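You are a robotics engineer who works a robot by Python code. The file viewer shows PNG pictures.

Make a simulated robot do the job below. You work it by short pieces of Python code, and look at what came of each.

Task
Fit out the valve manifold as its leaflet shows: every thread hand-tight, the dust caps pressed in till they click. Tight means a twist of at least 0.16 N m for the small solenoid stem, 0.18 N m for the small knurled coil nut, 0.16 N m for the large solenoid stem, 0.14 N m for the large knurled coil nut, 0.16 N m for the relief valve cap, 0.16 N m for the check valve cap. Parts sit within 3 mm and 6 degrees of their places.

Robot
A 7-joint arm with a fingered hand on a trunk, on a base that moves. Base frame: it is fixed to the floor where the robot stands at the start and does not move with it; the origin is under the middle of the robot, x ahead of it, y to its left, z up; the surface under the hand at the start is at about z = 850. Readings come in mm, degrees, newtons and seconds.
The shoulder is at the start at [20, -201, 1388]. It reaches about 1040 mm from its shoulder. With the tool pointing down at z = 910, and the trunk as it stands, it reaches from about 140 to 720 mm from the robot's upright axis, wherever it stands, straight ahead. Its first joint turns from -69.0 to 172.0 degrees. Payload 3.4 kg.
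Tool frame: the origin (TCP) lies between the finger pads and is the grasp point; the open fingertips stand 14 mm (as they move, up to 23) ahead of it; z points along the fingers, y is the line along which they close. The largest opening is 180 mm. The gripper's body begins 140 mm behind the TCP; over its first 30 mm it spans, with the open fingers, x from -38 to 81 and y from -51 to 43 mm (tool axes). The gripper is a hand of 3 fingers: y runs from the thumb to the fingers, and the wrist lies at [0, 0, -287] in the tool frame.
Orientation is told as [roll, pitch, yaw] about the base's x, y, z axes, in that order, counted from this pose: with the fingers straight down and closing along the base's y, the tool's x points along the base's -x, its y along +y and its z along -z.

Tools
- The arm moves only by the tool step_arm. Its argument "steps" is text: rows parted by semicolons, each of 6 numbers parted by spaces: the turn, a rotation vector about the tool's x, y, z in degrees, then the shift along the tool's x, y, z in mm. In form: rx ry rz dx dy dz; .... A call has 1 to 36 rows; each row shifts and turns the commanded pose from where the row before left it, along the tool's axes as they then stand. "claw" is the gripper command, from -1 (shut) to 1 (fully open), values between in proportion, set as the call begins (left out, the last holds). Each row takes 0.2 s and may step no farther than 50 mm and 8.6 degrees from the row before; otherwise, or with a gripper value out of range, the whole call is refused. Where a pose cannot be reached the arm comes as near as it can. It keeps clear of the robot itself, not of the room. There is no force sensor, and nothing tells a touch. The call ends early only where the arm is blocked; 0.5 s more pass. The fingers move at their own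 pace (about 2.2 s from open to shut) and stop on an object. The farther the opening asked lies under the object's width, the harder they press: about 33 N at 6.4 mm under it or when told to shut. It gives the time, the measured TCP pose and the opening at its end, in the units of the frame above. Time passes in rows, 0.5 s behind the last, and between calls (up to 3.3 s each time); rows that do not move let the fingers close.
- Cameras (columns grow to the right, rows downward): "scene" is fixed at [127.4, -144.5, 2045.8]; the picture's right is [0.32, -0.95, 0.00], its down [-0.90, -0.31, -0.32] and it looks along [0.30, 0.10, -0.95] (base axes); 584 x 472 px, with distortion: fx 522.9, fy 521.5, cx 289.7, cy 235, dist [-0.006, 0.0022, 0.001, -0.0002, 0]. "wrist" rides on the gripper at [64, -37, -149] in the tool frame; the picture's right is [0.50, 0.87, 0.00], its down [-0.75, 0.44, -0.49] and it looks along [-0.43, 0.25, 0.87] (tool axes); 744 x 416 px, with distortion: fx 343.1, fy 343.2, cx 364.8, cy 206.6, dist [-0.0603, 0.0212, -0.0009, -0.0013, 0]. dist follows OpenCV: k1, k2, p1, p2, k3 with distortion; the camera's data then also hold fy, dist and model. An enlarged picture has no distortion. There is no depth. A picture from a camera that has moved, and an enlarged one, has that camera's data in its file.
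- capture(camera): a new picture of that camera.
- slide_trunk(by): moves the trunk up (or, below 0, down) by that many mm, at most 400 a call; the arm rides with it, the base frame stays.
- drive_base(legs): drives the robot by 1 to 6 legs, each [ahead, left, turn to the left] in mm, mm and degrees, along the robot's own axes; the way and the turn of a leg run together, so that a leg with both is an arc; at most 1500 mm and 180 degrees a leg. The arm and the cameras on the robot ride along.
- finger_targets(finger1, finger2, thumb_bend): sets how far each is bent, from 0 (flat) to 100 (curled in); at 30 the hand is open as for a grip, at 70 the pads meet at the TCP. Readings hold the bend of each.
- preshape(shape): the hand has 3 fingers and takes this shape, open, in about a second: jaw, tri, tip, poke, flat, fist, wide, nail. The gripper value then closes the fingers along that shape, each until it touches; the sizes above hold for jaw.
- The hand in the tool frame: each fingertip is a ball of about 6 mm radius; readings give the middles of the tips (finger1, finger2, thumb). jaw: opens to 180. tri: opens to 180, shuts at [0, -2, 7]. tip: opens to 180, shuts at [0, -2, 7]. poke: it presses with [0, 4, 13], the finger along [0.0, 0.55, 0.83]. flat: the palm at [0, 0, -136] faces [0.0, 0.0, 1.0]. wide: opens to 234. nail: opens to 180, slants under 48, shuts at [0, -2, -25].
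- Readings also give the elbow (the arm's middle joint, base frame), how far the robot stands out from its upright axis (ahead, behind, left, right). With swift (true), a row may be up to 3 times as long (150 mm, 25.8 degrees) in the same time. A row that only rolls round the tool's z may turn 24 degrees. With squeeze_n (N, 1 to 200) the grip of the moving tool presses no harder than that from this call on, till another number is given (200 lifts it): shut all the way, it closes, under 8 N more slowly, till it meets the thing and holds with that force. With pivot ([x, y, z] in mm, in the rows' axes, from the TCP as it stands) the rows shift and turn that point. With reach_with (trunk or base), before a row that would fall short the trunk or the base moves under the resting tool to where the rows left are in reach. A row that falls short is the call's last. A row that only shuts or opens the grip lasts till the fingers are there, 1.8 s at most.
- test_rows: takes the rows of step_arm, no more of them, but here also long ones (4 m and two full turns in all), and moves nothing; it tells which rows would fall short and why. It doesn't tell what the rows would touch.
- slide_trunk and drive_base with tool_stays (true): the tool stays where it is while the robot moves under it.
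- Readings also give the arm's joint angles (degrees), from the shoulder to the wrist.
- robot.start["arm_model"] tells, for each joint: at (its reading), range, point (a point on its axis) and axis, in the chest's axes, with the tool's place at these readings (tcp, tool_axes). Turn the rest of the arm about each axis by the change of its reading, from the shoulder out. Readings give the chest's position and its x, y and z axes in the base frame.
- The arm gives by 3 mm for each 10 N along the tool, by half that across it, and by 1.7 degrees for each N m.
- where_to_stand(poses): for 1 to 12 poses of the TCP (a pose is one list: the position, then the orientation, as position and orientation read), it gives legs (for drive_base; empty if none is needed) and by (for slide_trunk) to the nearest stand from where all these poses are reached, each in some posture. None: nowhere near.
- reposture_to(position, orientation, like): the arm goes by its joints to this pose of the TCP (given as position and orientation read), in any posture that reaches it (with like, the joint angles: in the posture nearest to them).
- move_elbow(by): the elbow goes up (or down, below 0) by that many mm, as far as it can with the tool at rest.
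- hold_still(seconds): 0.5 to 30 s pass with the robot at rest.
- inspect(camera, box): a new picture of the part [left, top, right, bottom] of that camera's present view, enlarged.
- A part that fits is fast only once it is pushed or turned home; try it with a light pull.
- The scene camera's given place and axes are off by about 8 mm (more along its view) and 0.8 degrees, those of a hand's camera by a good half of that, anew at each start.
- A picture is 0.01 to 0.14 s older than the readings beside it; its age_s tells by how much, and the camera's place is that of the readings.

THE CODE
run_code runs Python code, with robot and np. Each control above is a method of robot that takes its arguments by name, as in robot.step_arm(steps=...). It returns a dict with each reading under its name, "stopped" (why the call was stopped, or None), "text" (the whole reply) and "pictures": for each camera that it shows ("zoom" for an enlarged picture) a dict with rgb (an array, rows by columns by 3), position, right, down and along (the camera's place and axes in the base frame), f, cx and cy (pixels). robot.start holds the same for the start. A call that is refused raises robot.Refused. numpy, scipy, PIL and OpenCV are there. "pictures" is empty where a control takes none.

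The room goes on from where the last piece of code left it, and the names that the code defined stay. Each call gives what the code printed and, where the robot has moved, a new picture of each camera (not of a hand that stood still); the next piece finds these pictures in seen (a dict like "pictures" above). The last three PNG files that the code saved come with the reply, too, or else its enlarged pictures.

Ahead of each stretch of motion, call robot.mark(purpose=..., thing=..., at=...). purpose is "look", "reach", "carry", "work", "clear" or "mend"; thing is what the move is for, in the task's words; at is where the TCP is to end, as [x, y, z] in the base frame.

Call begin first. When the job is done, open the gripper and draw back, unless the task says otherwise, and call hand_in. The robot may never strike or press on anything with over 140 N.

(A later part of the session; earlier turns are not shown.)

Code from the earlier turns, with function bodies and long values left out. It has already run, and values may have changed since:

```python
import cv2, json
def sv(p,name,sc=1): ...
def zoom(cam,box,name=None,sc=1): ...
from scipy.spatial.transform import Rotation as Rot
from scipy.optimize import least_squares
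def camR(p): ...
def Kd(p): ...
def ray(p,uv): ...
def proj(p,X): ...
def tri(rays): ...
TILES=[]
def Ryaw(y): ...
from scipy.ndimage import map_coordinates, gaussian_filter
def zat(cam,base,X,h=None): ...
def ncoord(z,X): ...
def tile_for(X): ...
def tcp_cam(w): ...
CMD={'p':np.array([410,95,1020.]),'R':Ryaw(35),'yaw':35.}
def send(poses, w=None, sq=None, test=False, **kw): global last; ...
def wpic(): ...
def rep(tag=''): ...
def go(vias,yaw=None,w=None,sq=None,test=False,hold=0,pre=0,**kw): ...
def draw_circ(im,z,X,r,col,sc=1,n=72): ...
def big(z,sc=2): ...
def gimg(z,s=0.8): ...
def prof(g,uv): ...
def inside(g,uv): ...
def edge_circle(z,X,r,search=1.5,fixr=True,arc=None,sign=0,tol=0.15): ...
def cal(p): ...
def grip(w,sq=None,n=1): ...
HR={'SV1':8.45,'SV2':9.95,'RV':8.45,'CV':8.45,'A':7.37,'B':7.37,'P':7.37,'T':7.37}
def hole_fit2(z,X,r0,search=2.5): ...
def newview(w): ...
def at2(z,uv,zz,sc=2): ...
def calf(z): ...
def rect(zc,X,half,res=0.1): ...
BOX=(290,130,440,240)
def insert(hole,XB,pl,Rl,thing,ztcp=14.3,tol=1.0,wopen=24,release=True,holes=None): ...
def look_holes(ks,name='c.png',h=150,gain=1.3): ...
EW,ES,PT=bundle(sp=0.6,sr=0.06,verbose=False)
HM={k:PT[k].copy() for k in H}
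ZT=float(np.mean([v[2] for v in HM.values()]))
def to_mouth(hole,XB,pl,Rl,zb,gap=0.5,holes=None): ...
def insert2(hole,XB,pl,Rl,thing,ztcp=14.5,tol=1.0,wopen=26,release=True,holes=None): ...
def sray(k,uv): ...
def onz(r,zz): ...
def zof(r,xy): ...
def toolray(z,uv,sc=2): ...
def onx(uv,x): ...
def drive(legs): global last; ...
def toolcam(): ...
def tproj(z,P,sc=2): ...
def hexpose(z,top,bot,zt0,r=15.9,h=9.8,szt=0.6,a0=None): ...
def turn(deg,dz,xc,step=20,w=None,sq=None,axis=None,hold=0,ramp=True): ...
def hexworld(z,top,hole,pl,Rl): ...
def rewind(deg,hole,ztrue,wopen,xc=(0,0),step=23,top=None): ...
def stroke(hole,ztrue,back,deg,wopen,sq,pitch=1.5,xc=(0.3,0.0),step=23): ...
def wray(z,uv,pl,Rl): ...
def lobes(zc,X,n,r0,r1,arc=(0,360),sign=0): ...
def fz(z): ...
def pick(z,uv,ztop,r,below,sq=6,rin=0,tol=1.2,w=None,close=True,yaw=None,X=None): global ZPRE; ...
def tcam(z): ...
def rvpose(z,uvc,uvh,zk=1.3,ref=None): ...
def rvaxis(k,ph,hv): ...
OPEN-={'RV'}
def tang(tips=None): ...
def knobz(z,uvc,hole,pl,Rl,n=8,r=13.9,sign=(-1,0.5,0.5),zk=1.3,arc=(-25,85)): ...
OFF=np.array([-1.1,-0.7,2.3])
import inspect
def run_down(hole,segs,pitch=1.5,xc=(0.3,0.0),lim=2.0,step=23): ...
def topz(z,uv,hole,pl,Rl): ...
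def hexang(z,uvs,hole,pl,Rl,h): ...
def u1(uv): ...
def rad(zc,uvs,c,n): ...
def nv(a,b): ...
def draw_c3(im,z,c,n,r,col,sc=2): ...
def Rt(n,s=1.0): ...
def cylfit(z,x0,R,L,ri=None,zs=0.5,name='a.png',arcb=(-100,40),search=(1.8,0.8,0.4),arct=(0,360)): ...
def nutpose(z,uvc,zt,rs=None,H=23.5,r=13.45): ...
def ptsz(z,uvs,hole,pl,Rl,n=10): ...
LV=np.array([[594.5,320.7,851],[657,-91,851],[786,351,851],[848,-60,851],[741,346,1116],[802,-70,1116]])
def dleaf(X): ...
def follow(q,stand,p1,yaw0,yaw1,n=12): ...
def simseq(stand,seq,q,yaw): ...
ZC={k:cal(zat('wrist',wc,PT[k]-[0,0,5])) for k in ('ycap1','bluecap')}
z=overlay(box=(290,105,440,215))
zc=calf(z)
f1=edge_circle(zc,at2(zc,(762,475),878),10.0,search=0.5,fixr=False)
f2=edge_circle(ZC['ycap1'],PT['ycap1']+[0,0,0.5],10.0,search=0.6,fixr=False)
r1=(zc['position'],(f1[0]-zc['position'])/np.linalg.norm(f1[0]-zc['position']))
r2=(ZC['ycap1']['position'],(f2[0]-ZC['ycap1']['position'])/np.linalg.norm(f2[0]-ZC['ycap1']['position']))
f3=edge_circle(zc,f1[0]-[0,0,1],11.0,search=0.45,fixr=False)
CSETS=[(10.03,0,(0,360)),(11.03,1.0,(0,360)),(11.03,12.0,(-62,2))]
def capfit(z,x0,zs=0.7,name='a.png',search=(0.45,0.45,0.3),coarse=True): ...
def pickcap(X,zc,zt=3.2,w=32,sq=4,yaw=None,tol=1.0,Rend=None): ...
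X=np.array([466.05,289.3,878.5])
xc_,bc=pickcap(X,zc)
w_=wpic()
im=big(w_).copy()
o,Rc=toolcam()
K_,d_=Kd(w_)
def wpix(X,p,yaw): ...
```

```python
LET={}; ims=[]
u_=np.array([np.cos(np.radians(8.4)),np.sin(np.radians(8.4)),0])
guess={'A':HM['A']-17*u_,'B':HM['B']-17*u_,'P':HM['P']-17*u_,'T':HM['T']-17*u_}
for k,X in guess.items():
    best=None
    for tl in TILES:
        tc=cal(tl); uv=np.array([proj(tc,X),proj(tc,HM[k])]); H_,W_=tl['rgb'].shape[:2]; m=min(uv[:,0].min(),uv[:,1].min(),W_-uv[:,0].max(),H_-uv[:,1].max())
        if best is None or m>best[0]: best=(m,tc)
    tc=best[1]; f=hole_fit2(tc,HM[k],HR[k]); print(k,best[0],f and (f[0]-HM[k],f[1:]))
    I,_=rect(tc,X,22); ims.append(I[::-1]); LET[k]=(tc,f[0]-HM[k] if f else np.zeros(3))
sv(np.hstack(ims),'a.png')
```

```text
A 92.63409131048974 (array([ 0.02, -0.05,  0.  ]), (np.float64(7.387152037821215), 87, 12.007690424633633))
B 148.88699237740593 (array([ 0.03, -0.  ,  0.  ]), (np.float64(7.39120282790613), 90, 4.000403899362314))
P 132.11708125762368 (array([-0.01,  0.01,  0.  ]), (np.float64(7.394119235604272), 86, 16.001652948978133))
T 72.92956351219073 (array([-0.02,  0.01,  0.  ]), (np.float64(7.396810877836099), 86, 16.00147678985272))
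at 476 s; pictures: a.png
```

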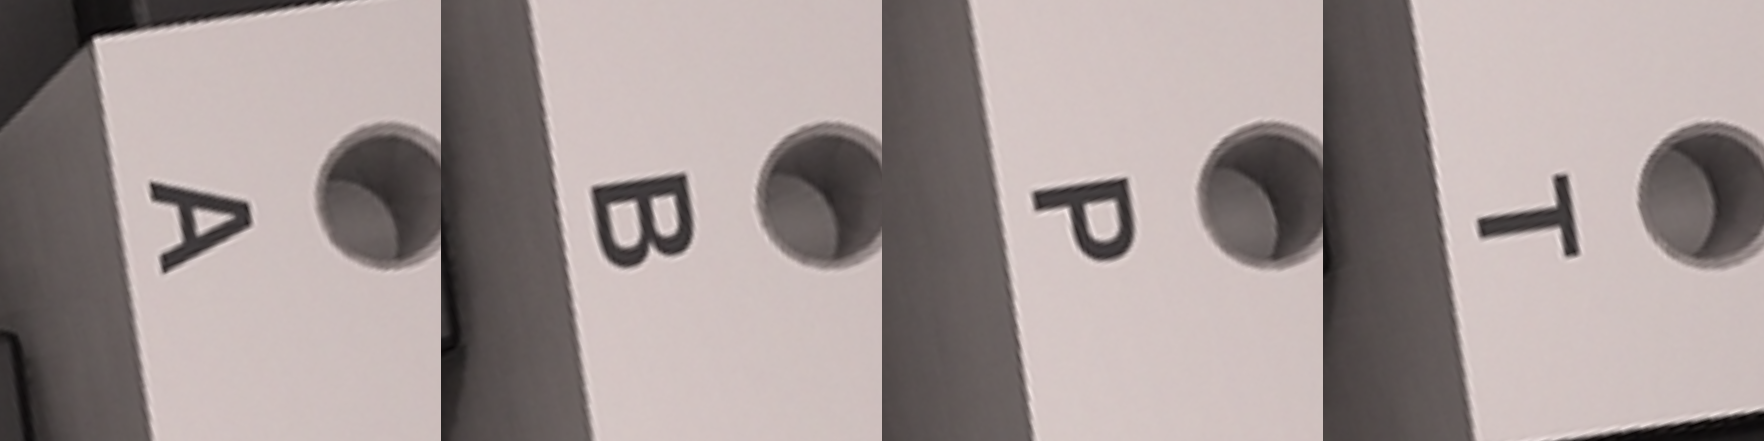

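```python
from scipy import ndimage as ndi
v_=np.array([-u_[1],u_[0],0]); C0=0.5*(HM['A']+HM['RV'])
a_=np.arange(-60,70,0.2); b_=np.arange(-135,130,0.2); ga,gb=np.meshgrid(a_,b_); W3=C0+ga.ravel()[:,None]*u_+gb.ravel()[:,None]*v_
TEX=np.zeros((ga.size,3),np.uint8); bm=np.full(ga.size,-1e9)
for tl in TILES:
    tc=cal(tl); uv=proj(tc,W3); H_,W_=tl['rgb'].shape[:2]; m=np.minimum(np.minimum(uv[:,0],uv[:,1]),np.minimum(W_-1-uv[:,0],H_-1-uv[:,1])); ok=(m>bm)&(m>0)
    if ok.any(): TEX[ok]=prof(tl['rgb'].astype(float),uv[ok]); bm[ok]=m[ok]
TEX=TEX.reshape(*ga.shape,3); lab,nl=ndi.label(TEX.mean(2)<105); LM={}; im=TEX.copy()
for i in range(1,nl+1):
    ys,xs=np.nonzero(lab==i)
    if 250<len(ys)<1400 and np.ptp(ys)<60 and 35<np.ptp(xs)<60:
        X=C0+0.5*(a_[xs.min()]+a_[xs.max()])*u_+0.5*(b_[ys.min()]+b_[ys.max()])*v_
        if min(np.linalg.norm(X-HM[k]) for k in HM)<12: continue
        tc=cal(tile_for(X)); T_,rr=rect(tc,X,6.2); LM['L%d'%len(LM)]=(X,T_.mean(2).astype(np.float32)); cv2.circle(im,(int(xs.mean()),int(ys.mean())),32,(255,0,0),2)
print({k:np.round(v[0],1) for k,v in LM.items()}); sv(np.rot90(im),'a.png')
def letter_fit(wc,k,S=3.0):
    X,T_=LM[k]; z=cal(zat('wrist',wc,X)); uvs=proj(z,X+np.array([[7,7,0],[7,-7,0],[-7,7,0],[-7,-7,0.]])); H_,W_=z['rgb'].shape[:2]
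    if uvs.min()<0 or uvs[:,0].max()>W_ or uvs[:,1].max()>H_: return None
    I,_=rect(z,X,6.2+S); res=cv2.matchTemplate(gaussian_filter(I.mean(2),1.5).astype(np.float32),T_,cv2.TM_CCOEFF_NORMED); j,i=np.unravel_index(np.argmax(res),res.shape)
    if not(0<i<res.shape[1]-1 and 0<j<res.shape[0]-1): return None
    sub=lambda a,b,c: 0.5*(a-c)/(a-2*b+c)
    return z,X+[(i+sub(*res[j,i-1:i+2]))*0.1-S,(j+sub(*res[j-1:j+2,i]))*0.1-S,0],float(res.max())
def locate2(verbose=True):
    w=wpic(); wc=cal(w); obs={}
    def vis(X):
        c=camR(wc)@(X-wc['position'])
        if c[2]<50: return False
        uv=proj(wc,X); return 8<uv[0]<736 and 5<uv[1]<411 and abs(c[0]/c[2])<1.3
    for k in OPEN:
        if vis(HM[k]):
            z=cal(zat('wrist',wc,HM[k])); f=hole_fit2(z,HM[k],HR[k])
            if f and f[2]>=40 and f[3]<150: obs[k]=(HM[k],ncoord(z,f[0]),0.07 if f[2]>70 else 0.12,f[2])
    for k in LM:
        if vis(LM[k][0]):
            f=letter_fit(wc,k)
            if f and f[2]>0.85: obs[k]=(LM[k][0],ncoord(f[0],f[1]),0.08 if f[2]>0.93 else 0.15,round(f[2],2))
    p0,Rt_=tcp_cam(w); Rc=camR(wc).T; pc=np.array(wc['position'])
    def f(x):
        dR=Rot.from_rotvec(np.radians(x[3:])).as_matrix(); R2=dR@Rc; pos=p0+x[:3]+dR@(pc-p0); res=[x[:3]/1.0,x[3:]/0.1]
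        for k,(X,o,sd,_) in obs.items():
            c=R2.T@(X-pos); res.append((c[:2]/c[2]-o)*c[2]/sd)
        return np.concatenate(res)
    s=least_squares(f,np.zeros(6),loss='soft_l1'); x=s.x; sd=np.sqrt(np.diag(np.linalg.inv(s.jac.T@s.jac)))
    p=p0+x[:3]; R=Rot.from_rotvec(np.radians(x[3:])).as_matrix()@Rt_
    if verbose: print('locate',{k:v[3] for k,v in obs.items()},'corr',x,'sd',sd[:3],'cost %.1f'%s.cost,'\n   true-cmd',p-CMD['p'],'rot',np.degrees(Rot.from_matrix(R@CMD['R'].T).as_rotvec()))
    return p,R
_=locate2()
```

```text
{'L0': array([536.6, -70.8, 922.7]), 'L1': array([535.3, -61.4, 922.7]), 'L2': array([444.8, -71.2, 922.7]), 'L3': array([434.3,   7.3, 922.7]), 'L4': array([432.8,  16.6, 922.7]), 'L5': array([426.4,  53.3, 922.7]), 'L6': array([512.6,  92.8, 922.7]), 'L7': array([421.2,  89.1, 922.7]), 'L8': array([415.9, 124.8, 922.7])}
locate {'A': 72, 'L8': 0.99} corr [ 0.01 -0.24 -0.43  0.02 -0.05 -0.02] sd [0.5  0.77 0.5 ] cost 1.9 
   true-cmd [-1.35  0.1   1.4 ] rot [ 0.24 -0.17 -0.23]
at 476 s; pictures: a.png
```

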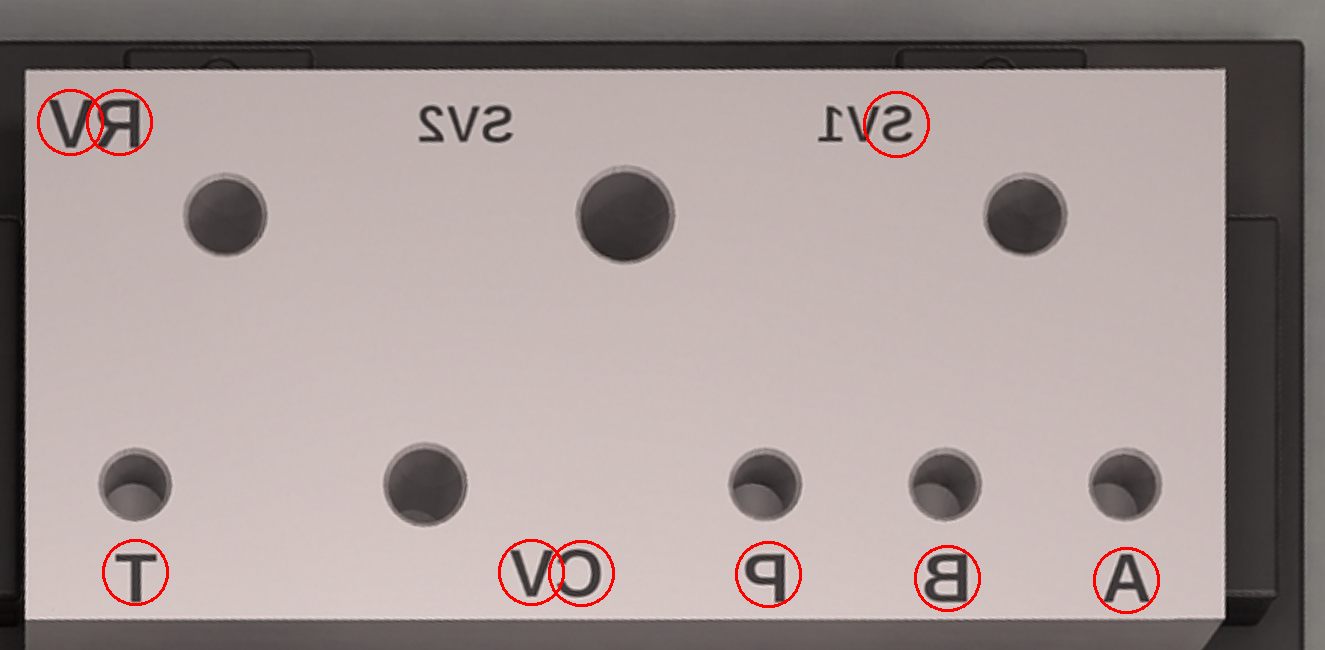

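```python
for b__ in (34,-35.6,-46):
    X=C0+45.2*u_+b__*v_; T_,_=rect(cal(tile_for(X)),X,6.2); LM['L%d'%len(LM)]=(X,T_.mean(2).astype(np.float32))
t=HM['A']; p=CMD['p'].copy(); OFF[:]=[-1.1,-0.3,1.7]
robot.mark(purpose='carry',thing='yellow dust cap',at=[float(t[0]),float(t[1]),ZT+15])
tt=t-OFF-Ryaw(146)@np.r_[bc[:2],0]
V=[(p[0],p[1],925),(440,215,965),(tt[0],tt[1],968),(tt[0],tt[1],ZT+5+bc[2]-OFF[2])]
print(go(V,146,test=True,blend=35,acc=9,vend=6))
go(V,146,sq=7,blend=35,acc=9,vend=6); rep(); OPEN.discard('A'); pl,Rl=locate2(); print(pl-t)
z=zoom('wrist',BOX); xc_,bc=capfit(z,xc_); print(pl+Rl@bc-t)
```

```text
every row is in reach
fingertips at the last pose, as now bent (base frame): [[441.0, 115.0, 943.0], [417.0, 129.0, 943.0], [441.0, 140.0, 943.0]]
 t 478.3 cmd [436.13 129.21 948.34] dev [-2.38 -0.66  2.34] rot [ 0.22 -0.1  -0.09] read [-1.83 -3.21  2.76] 
   w 17.3 tips [[14.0, 9.4, 7.0], [-12.7, 8.4, 7.2], [0.4, -11.8, 6.7]] q [54.9, 98.5, -85.6, 131.1, -107.6, 64.1, 16.5] yaw 146
locate {'P': 90, 'L3': 0.99, 'L4': 0.99} corr [-0.4  -1.19 -0.5   0.04 -0.01  0.09] sd [0.29 0.2  0.47] cost 1.9 
   true-cmd [-2.78 -1.85  1.84] rot [ 0.26 -0.11 -0.  ]
[-1.12 -0.01 27.5 ]
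top [0.07 2.8  3.03] tilt deg [-0.9  -1.87] bottom [-0.24  2.14 23.02] inliers 0.76 of 169
[-2.47 -1.55  4.47]
at 478 s; pictures: scene, wrist, a.png
```

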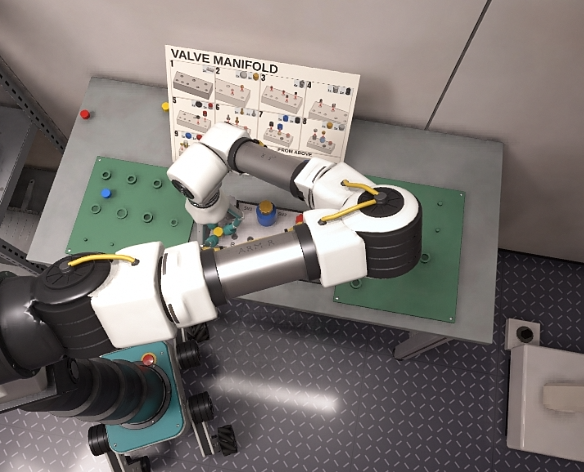

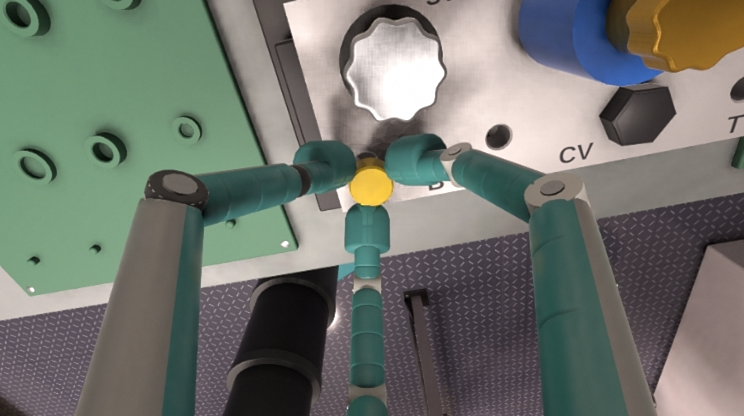

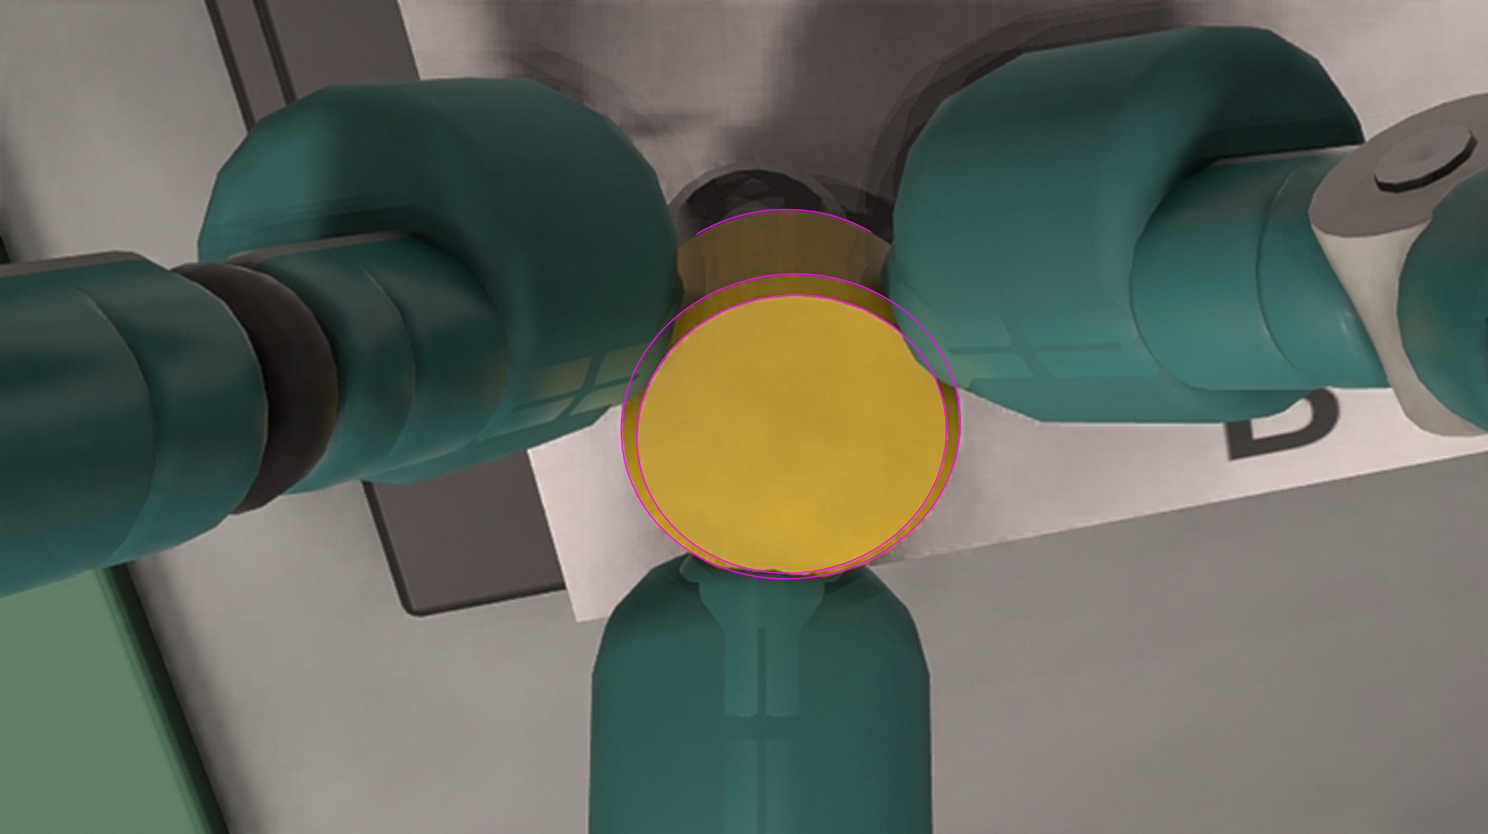

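```python
def wproj(z,X,pl,Rl): return tproj(z,(np.atleast_2d(X)-pl)@Rl)
def wcirc(im,z,X,r,pl,Rl,col):
    t_=np.linspace(0,6.283,90); cv2.polylines(im,[np.round(wproj(z,X+np.c_[r*np.cos(t_),r*np.sin(t_),0*t_],pl,Rl)*16).astype(np.int32)],False,col,1,cv2.LINE_AA,4)
im=big(z); im=np.clip((im/255.)**0.6*255,0,255).astype(np.uint8); wcirc(im,z,HM['A'],7.37,pl,Rl,(0,255,0)); wcirc(im,z,HM['A']-[0,0,1],6.3,pl,Rl,(0,255,255))
zn=zoom('wrist',(325,5,465,125)); im2=big(zn); wcirc(im2,zn,HM['SV1']+[0,0,71.8],14.6,pl,Rl,(0,255,0)); wcirc(im2,zn,HM['SV1']+[0,0,71.8],13.1,pl,Rl,(0,255,0)); wcirc(im2,zn,HM['SV1']+[0,0,47.7],18,pl,Rl,(0,255,255))
sv(im[80:400,550:1000],'a.png',3); sv(im2,'b.png')
```

```text
at 478 s; pictures: a.png, b.png
```

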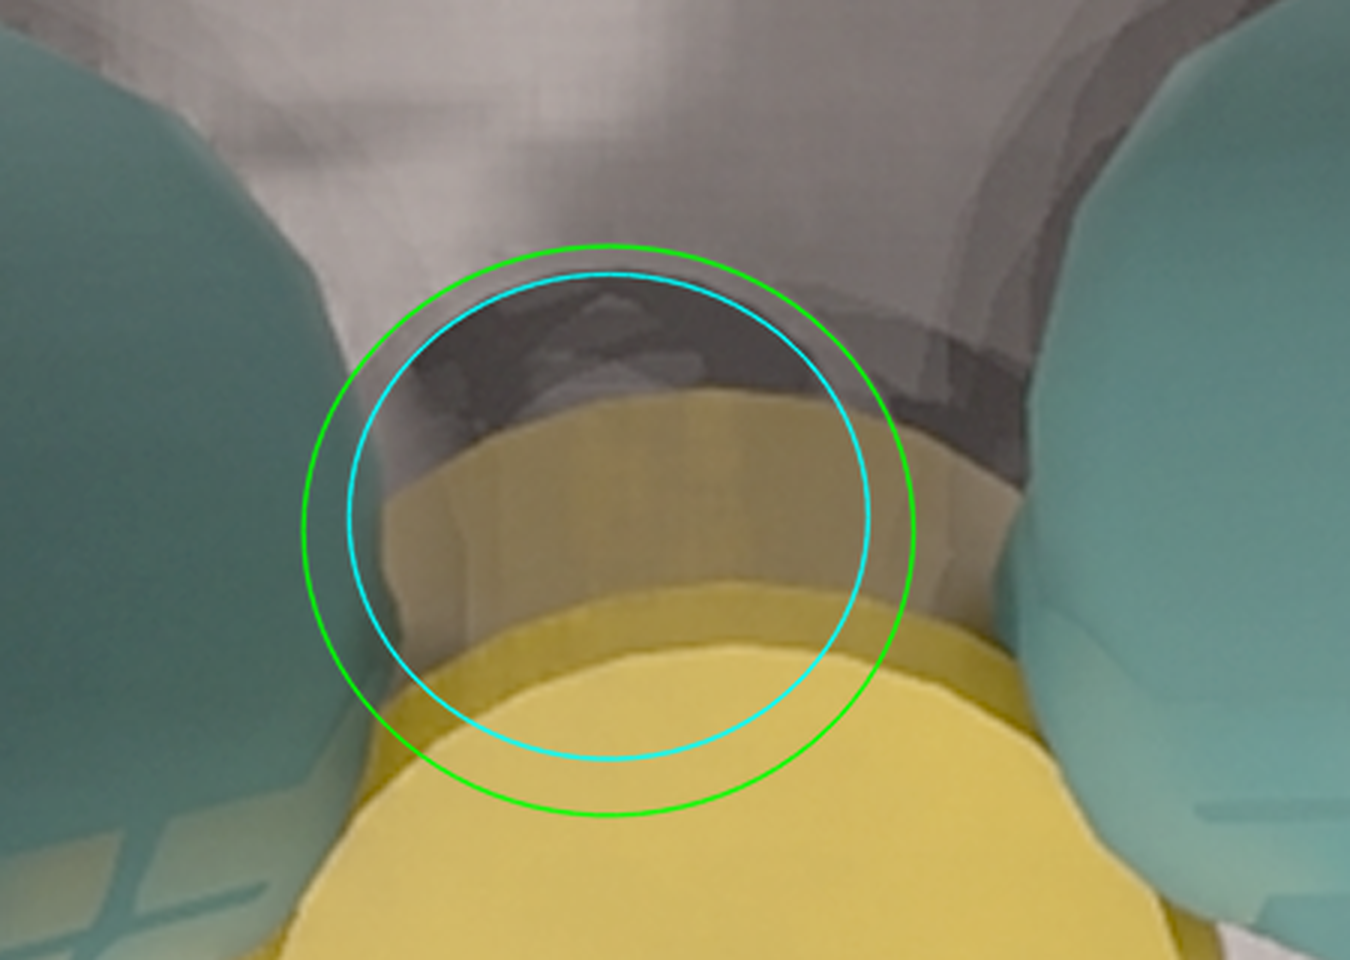

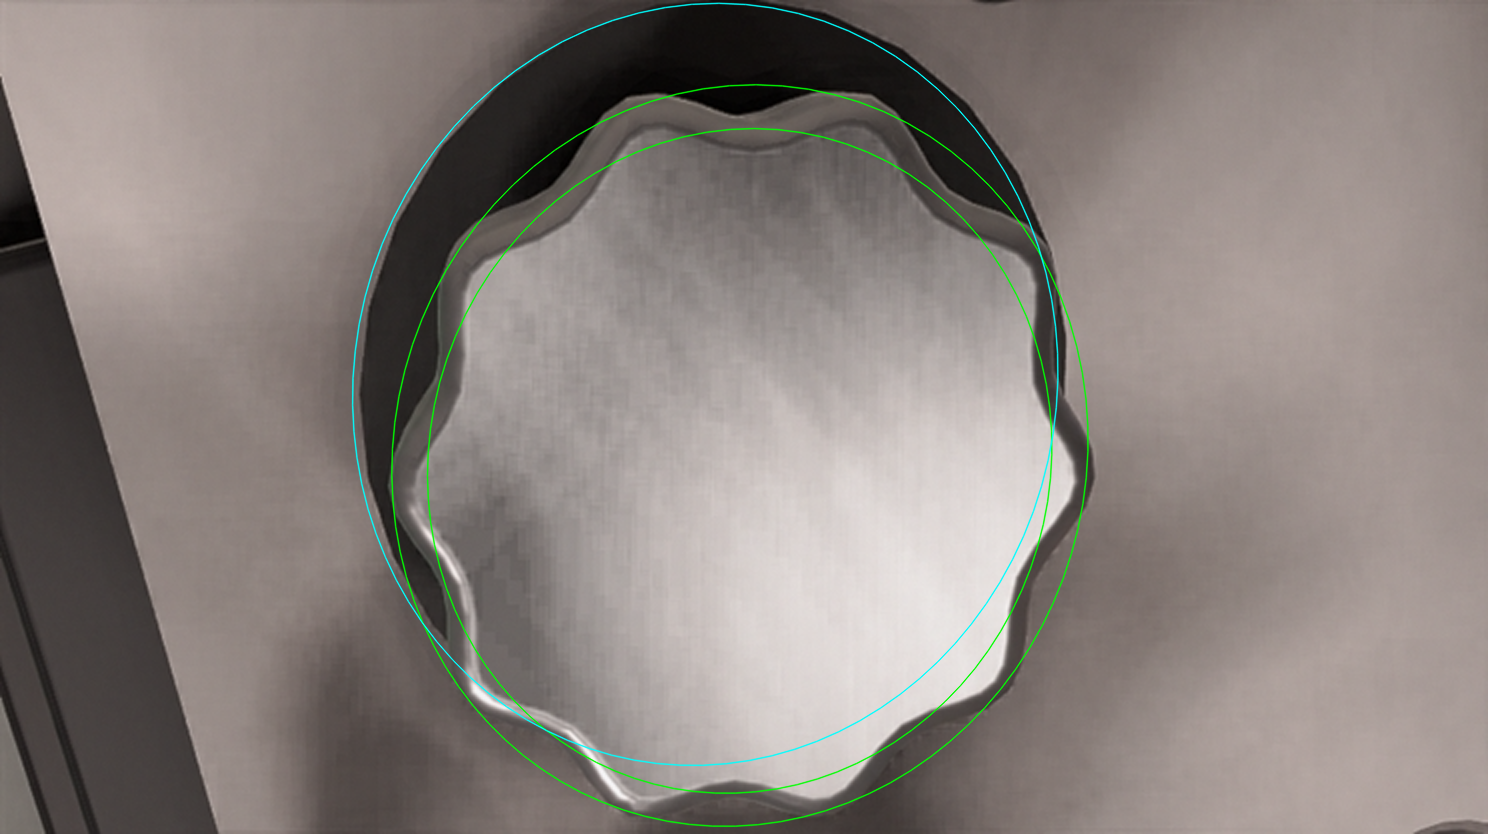

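```python
src=inspect.getsource(locate2).replace("    p0,Rt_=tcp_cam(w)","""    for k,h_ in (('SV1',72.0),('SV2',79.9)):
        X=HM[k]+[0,0,h_]
        if vis(X) and np.linalg.norm((X-wc['position'])[:2])<45:
            z=cal(zat('wrist',wc,X,1.6))
            try:
                f=lobes(z,X,10,11.0,16.5); f=lobes(z,f[0],10,f[1]-1.3,f[1]+1.3)
                if f[4]>0.55 and 12.7<f[1]<14.3 and np.linalg.norm(f[0]-X)<3.5: obs[k]=(X,ncoord(z,f[0]),0.2,round(f[4],2))
            except Exception: pass
    p0,Rt_=tcp_cam(w)""")
exec(src)
def capstate(hole,x0,name='a.png'):
    pl,Rl=locate2(); z=zoom('wrist',BOX); x,b=capfit(z,x0,name=name)
    o,_=toolcam(); ra=(pl+Rl@o,Rl@(x[:3]-o)/np.linalg.norm(x[:3]-o)); zz=zof(ra,HM[hole]); ax=Rl@nv(x[3],x[4])
    print('   plug end',pl+Rl@b-HM[hole],'top by size %.2f'%((pl+Rl@x[:3])[2]-ZT),'by axis %.2f'%(zz-ZT),'side %.2f'%np.linalg.norm((onz(ra,zz)-HM[hole])[:2]),'tilt',np.degrees(ax[:2]),'tcp %.2f'%(pl[2]-ZT))
    return pl,Rl,x,b
pl,Rl,xc_,bc=capstate('A',xc_)
e=pl+Rl@bc-t; dev=pl-CMD['p']; d=-e+[0,0,0.4]; d[:2]+=0.3*(dev-OFF)[:2]
go([CMD['p']+d],vmax=3,acc=3)
pl,Rl,xc_,bc=capstate('A',xc_); e=pl+Rl@bc-t
if np.hypot(*e[:2])<1.4:
    p=CMD['p'].copy(); R_=CMD['R']; d=-0.75*e[:2]; dz=-7.6-e[2]
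    send([(p+np.r_[d,dz*f],R_) for f in (0.06,0.25,0.55,0.82,1.0)])
    pl,Rl,xc_,bc=capstate('A',xc_)
rep()
```

```text
locate {'P': 90, 'L3': 0.99, 'L4': 0.99, 'SV1': np.float64(0.73)} corr [-0.69 -1.32 -0.74  0.04 -0.08  0.17] sd [0.24 0.17 0.47] cost 3.4 
   true-cmd [-3.07 -1.98  1.6 ] rot [ 0.25 -0.18  0.08]
top [0.19 2.75 2.72] tilt deg [-0.7  -1.38] bottom [-0.06  2.26 22.71] inliers 0.74 of 174
   plug end [-2.65 -1.89  4.54] top by size 24.53 by axis 30.03 side 2.60 tilt [0.36 1.79] tcp 27.26
locate {'P': 90, 'L3': 0.99, 'L4': 0.99, 'SV1': np.float64(0.7)} corr [-1.12 -0.03 -1.66  0.05 -0.09  0.14] sd [0.26 0.2  0.53] cost 4.1 
   true-cmd [-3.55 -0.91  1.7 ] rot [ 0.18 -0.12  0.12]
top [0.21 2.72 2.64] tilt deg [-0.56 -1.12] bottom [ 0.02  2.33 22.64] inliers 0.76 of 172
   plug end [-1.06  0.44  0.58] top by size 20.58 by axis 22.94 side 0.09 tilt [0.28 1.42] tcp 23.23
locate {'P': 67, 'L3': 0.99, 'L4': 0.91, 'L7': 0.98, 'SV1': np.float64(0.7)} corr [-0.32 -0.92 -0.2  -0.   -0.19  0.01] sd [0.2  0.12 0.31] cost 5.0 
   true-cmd [-3.14 -0.2   1.96] rot [ 0.26 -0.22 -0.01]
top [0.13 2.86 2.45] tilt deg [-0.2  -0.01] bottom [ 0.06  2.85 22.45] inliers 0.77 of 180
   plug end [-0.09  0.39 -7.16] top by size 12.84 by axis 13.08 side 0.26 tilt [0.07 0.38] tcp 15.30
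 t 480.6 cmd [438.98 130.27 936.02] dev [-2.82  0.72  2.16] rot [ 0.26 -0.03 -0.03] read [-2.48  0.13  2.98] 
   w 16.8 tips [[14.0, 9.4, 7.0], [-13.2, 8.8, 7.2], [0.4, -11.8, 6.7]] q [54.1, 96.8, -86.2, 129.8, -108.9, 63.2, 17.2] yaw 146
at 481 s; pictures: scene, wrist, a.png
```

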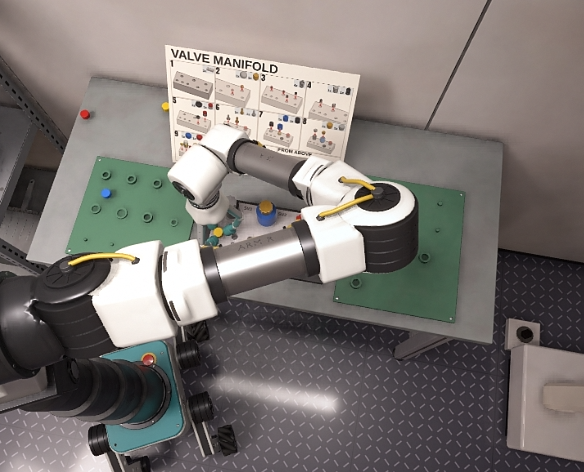

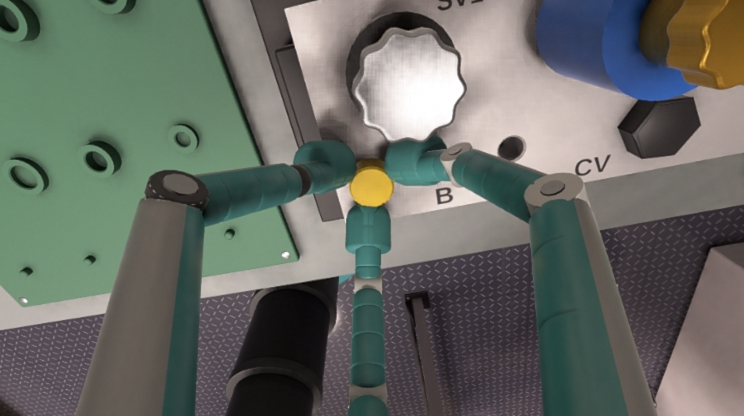

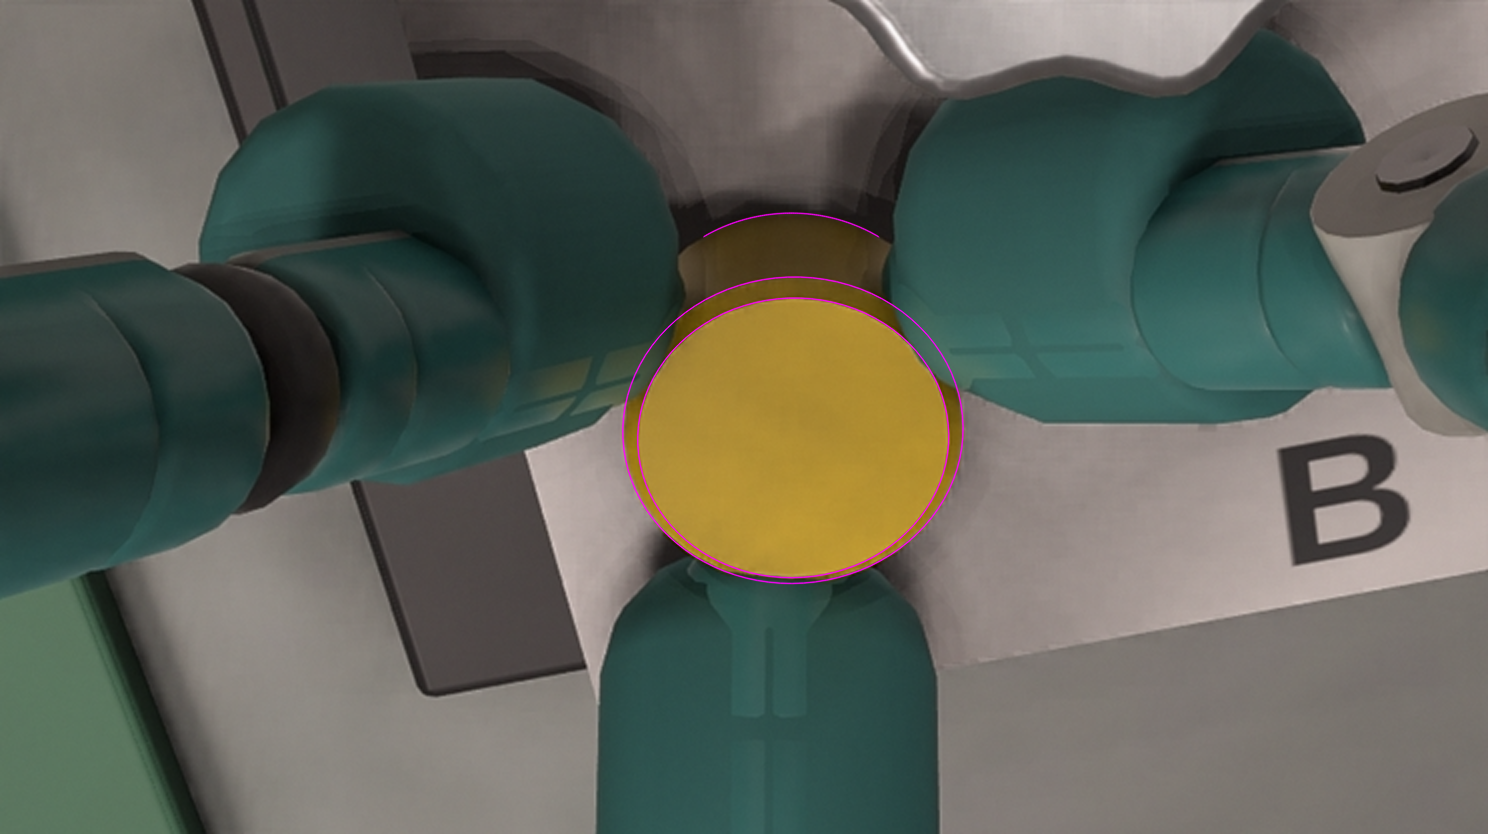

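```python
robot.mark(purpose='work',thing='yellow dust cap',at=[float(t[0]),float(t[1]),ZT+14.3])
p=CMD['p'].copy(); R_=CMD['R']
send([(p,R_),(p+[0,0,-1.2],R_),(p+[0,0,-2.8],R_),(p+[0,0,-4.2],R_),(p+[0,0,-5.2],R_)],sq=14)
pl,Rl,xc_,bc=capstate('A',xc_); rep()
```

```text
locate {'P': 65, 'L3': 0.99, 'L4': 0.88, 'L7': 0.98, 'SV1': np.float64(0.61)} corr [ 0.1  -0.53 -1.2   0.07 -0.19  0.06] sd [0.22 0.13 0.35] cost 5.9 
   true-cmd [-3.05 -0.25  4.31] rot [ 0.14 -0.32 -0.  ]
top [0.07 3.24 1.04] tilt deg [-0.38  0.1 ] bottom [-0.06  3.28 21.04] inliers 0.77 of 174
   plug end [-0.3   0.01 -8.6 ] top by size 11.40 by axis 11.97 side 0.09 tilt [-0.04  0.27] tcp 12.45
 t 481.9 cmd [438.98 130.27 930.82] dev [-3.15  0.28  5.51] rot [ 0.07 -0.14 -0.07] read [-1.98 -0.87  4.88] 
   w 18.1 tips [[12.8, 10.1, 6.2], [-13.2, 8.8, 7.2], [0.0, -11.4, 5.8]] q [53.8, 96.6, -86.3, 129.5, -109.2, 62.9, 17.3] yaw 146
at 482 s; pictures: scene, wrist, a.png
```

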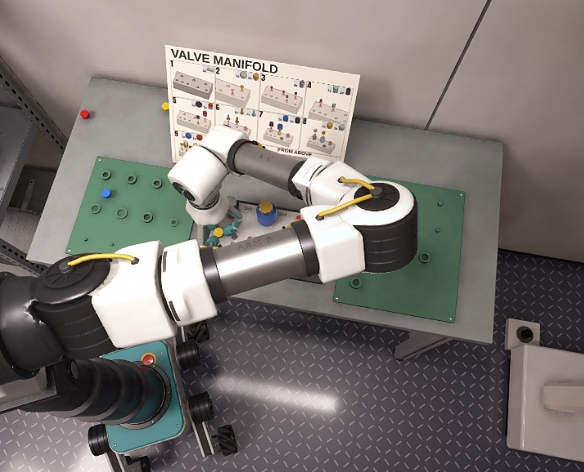

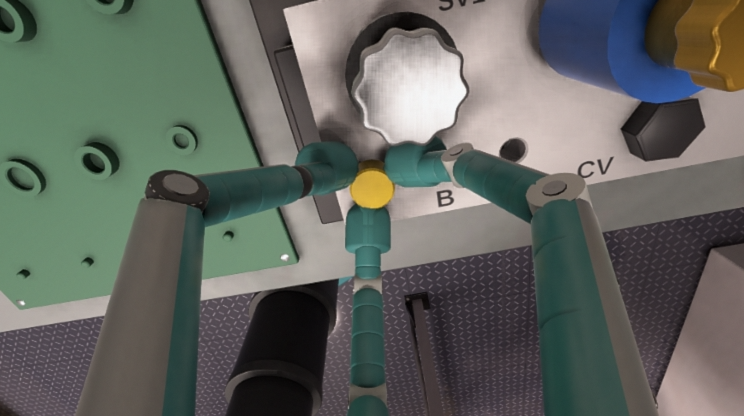

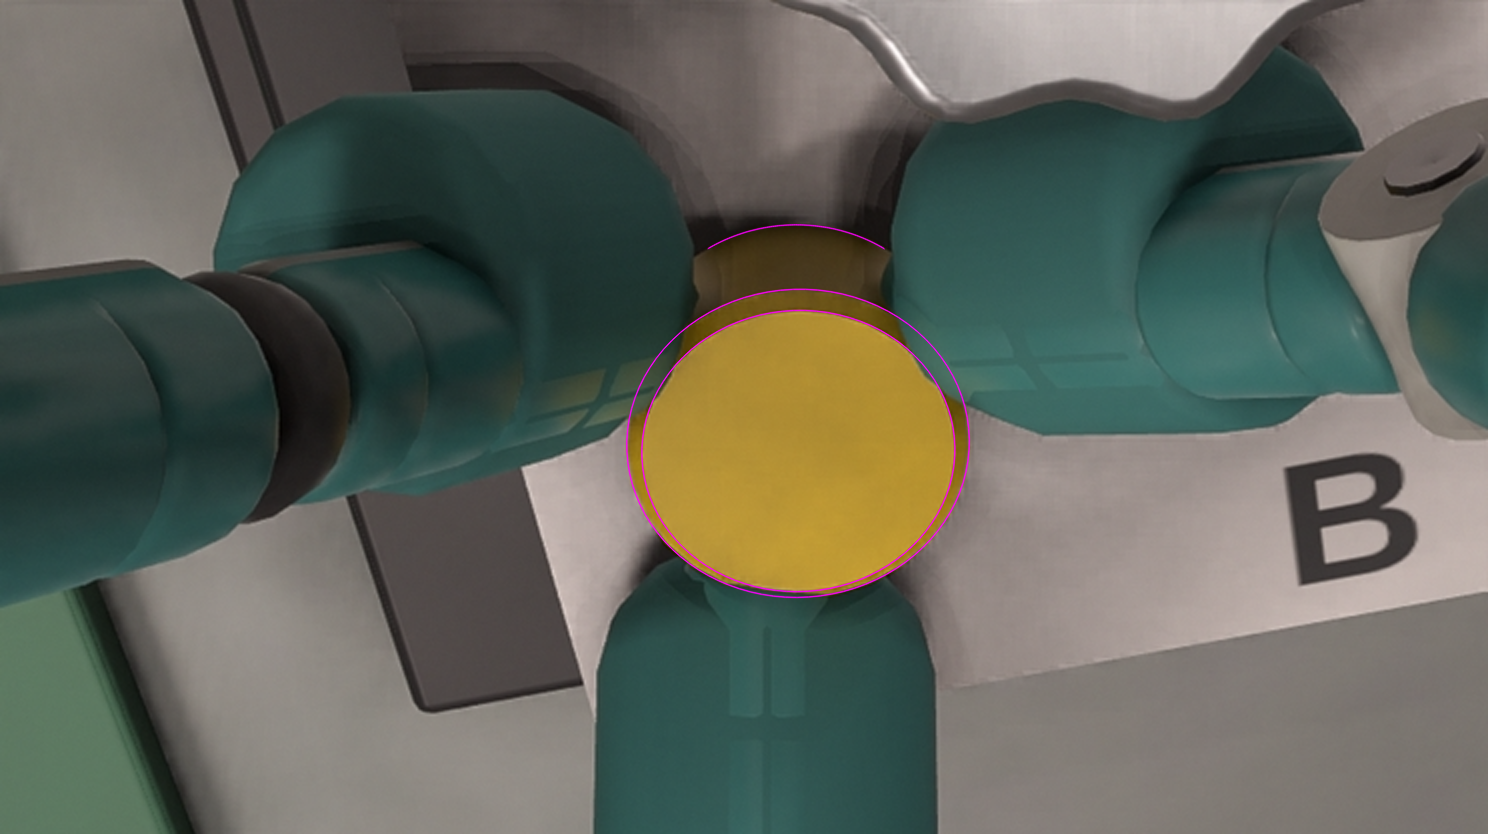

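```python
p=CMD['p'].copy(); R_=CMD['R']
send([(p+[0,0,1.5],R_),(p+[0,0,2.6],R_),(p+[0,0,3.2],R_),(p+[0,0,4.5],R_),(p+[0,0,6.0],R_)],sq=2)
pl,Rl,xc_,bc=capstate('A',xc_+[0,0,2,0,0]); rep()
```

```text
locate {'P': 65, 'L3': 0.99, 'L4': 0.88, 'L7': 0.98, 'SV1': np.float64(0.63)} corr [ 0.68 -0.42  0.56 -0.01 -0.18  0.04] sd [0.21 0.15 0.34] cost 4.4 
   true-cmd [-3.25 -0.51  0.53] rot [ 0.23 -0.29 -0.02]
top [0.12 2.94 3.09] tilt deg [-0.39  0.08] bottom [-0.01  2.97 23.09] inliers 0.77 of 175
   plug end [-0.29  0.02 -8.44] top by size 11.56 by axis 12.10 side 0.12 tilt [-0.07  0.39] tcp 14.67
 t 483.5 cmd [438.98 130.27 936.82] dev [-3.93 -0.1  -0.04] rot [ 0.24 -0.11 -0.06] read [-2.88  0.13  0.98] 
   w 16.8 tips [[14.2, 8.7, 6.5], [-14.5, 8.7, 6.8], [0.1, -12.9, 6.8]] q [53.8, 96.9, -86.0, 129.8, -108.9, 63.1, 17.2] yaw 146
at 483 s; pictures: scene, wrist, a.png
```

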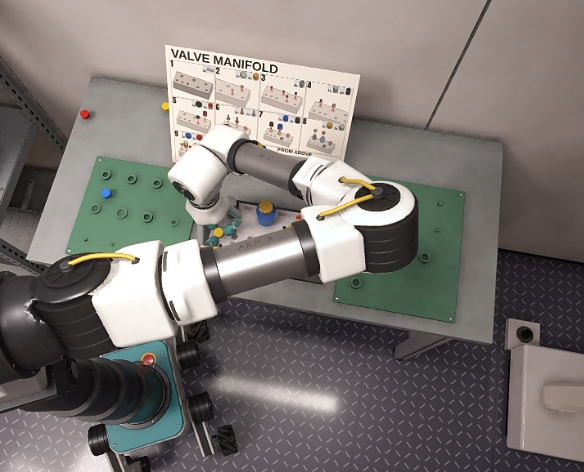

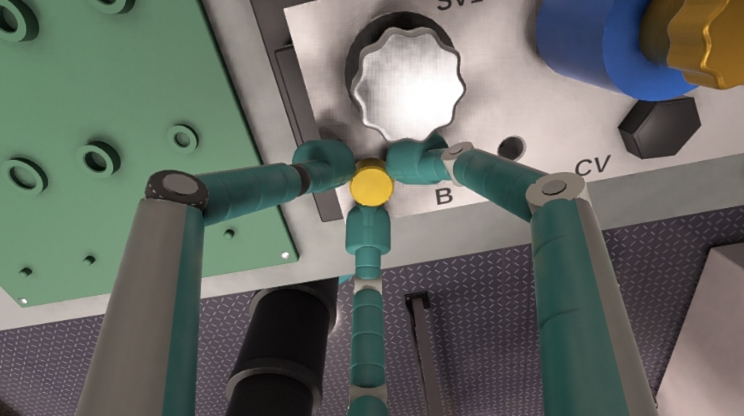

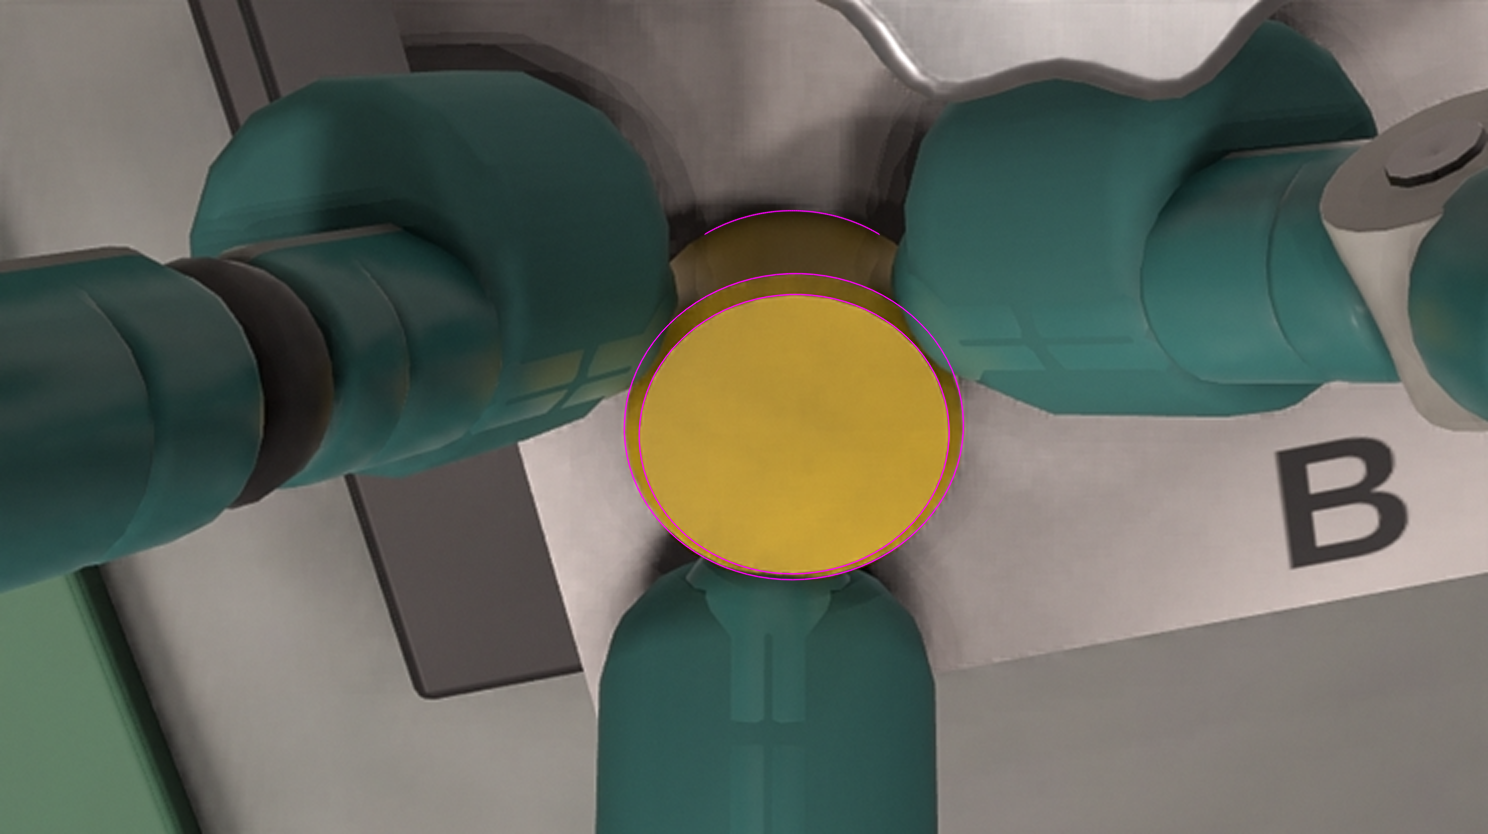

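```python
p=CMD['p'].copy(); R_=CMD['R']
send([(p+[0,0,0.6],R_),(p+[0,0,1.5],R_),(p+[0,0,2.4],R_)],sq=1)
pl,Rl,xc_,bc=capstate('A',xc_+[0,0,2.5,0,0]); rep()
```

```text
locate {'P': 65, 'L3': 0.99, 'L4': 0.88, 'L7': 0.98, 'SV1': np.float64(0.63)} corr [-0.35  0.04 -0.9   0.03 -0.18  0.  ] sd [0.2  0.13 0.33] cost 4.5 
   true-cmd [-3.03 -0.72  0.18] rot [ 0.23 -0.26 -0.02]
top [-0.26  2.9   5.28] tilt deg [-0.2  0.3] bottom [-0.33  3.01 25.28] inliers 0.76 of 181
   plug end [-0.35 -0.04 -8.58] top by size 11.42 by axis 12.09 side 0.08 tilt [-0.07  0.09] tcp 16.72
 t 484.4 cmd [438.98 130.27 939.22] dev [-2.68 -0.76  1.08] rot [ 0.2  -0.09 -0.02] read [-2.48 -0.57  1.18] 
   w 16.8 tips [[15.4, 8.6, 7.8], [-14.6, 8.8, 8.6], [0.1, -12.9, 6.8]] q [53.9, 97.1, -85.8, 129.9, -108.7, 63.2, 17.1] yaw 146
at 484 s; pictures: scene, wrist, a.png
```

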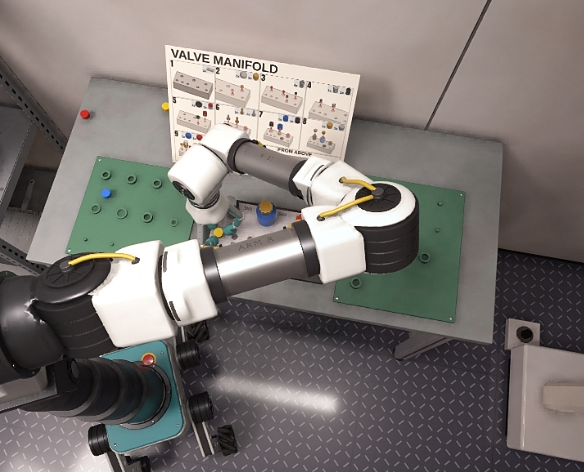

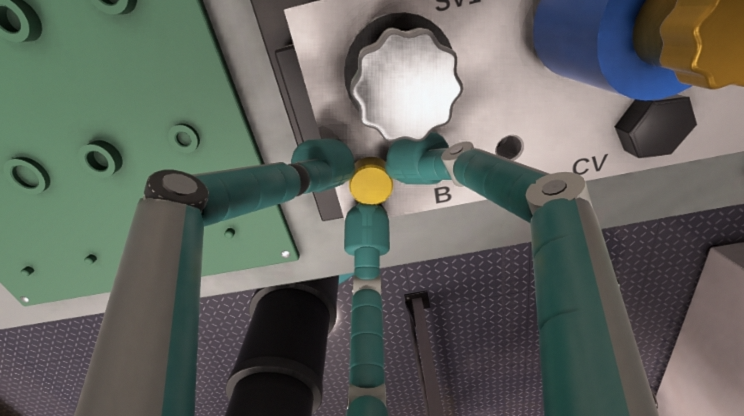

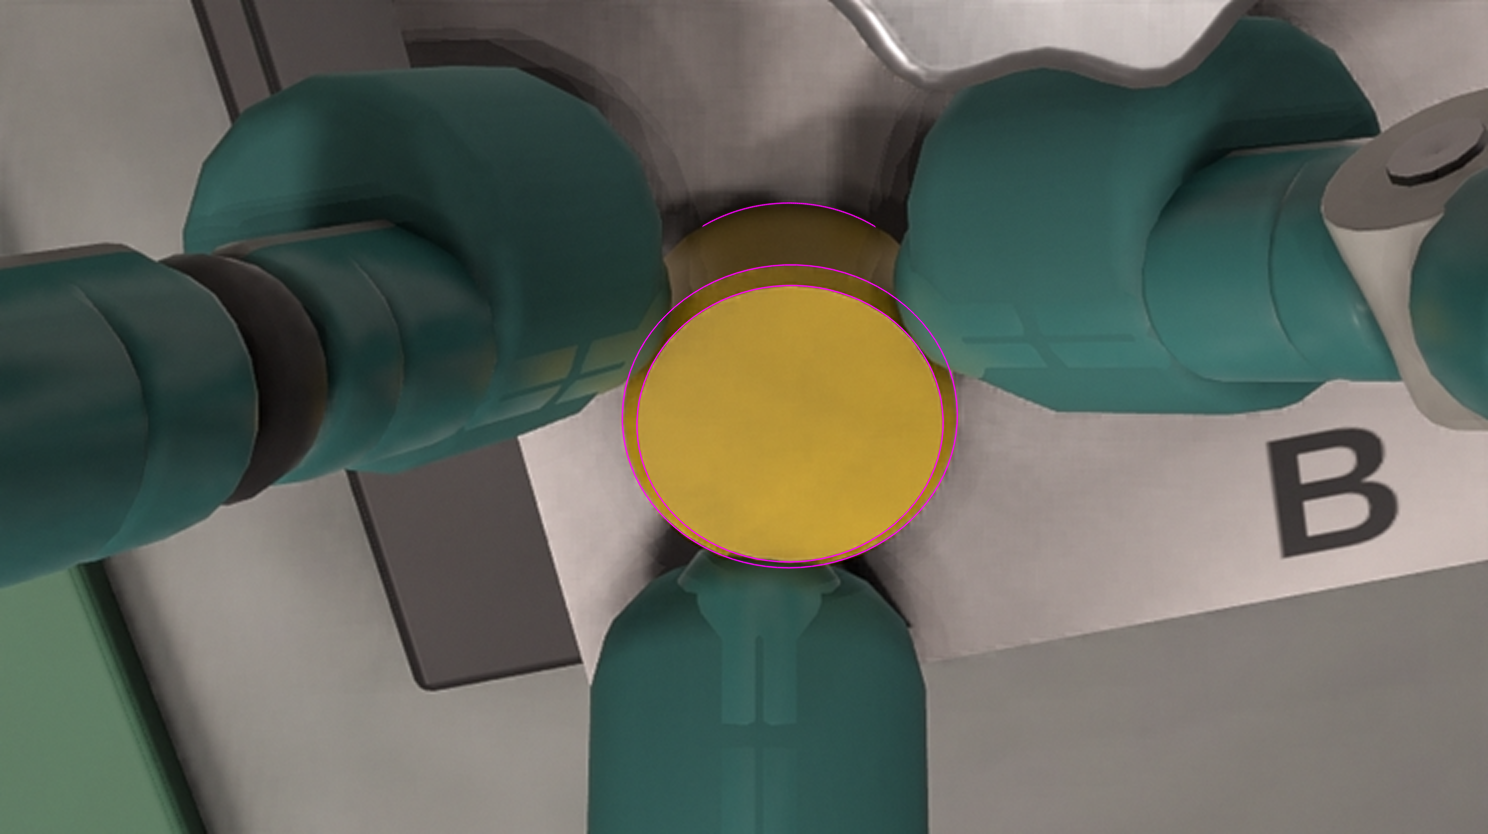

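```python
zh=cal(zoom('scene',(140,110,290,260))); im=big(zh)
for zt_,r_,col in ((-140,43,(0,255,0)),(-170,45,(255,255,0)),(-230,45,(255,0,0)),(-287,50,(0,255,255)),(-340,50,(255,0,255))):
    draw_circ(im,zh,pl+[0,0,-zt_],r_,col,2)
sv(im,'a.png')
tl=cal(tile_for(np.array([731,396,870.]))); im=big(tl); draw_circ(im,tl,np.array([731.05,396.4,870.7]),11,(255,0,0),2)
for a_,b_ in ((0,2),(0,4),(2,4)):
    uv=(proj(tl,LV[a_]+np.outer(np.linspace(0,1,30),LV[b_]-LV[a_]))+0.5)*2; cv2.polylines(im,[uv.astype(np.int32)],False,(255,0,255),1)
sv(im,'b.png')
```

```text
at 484 s; pictures: a.png, b.png
```

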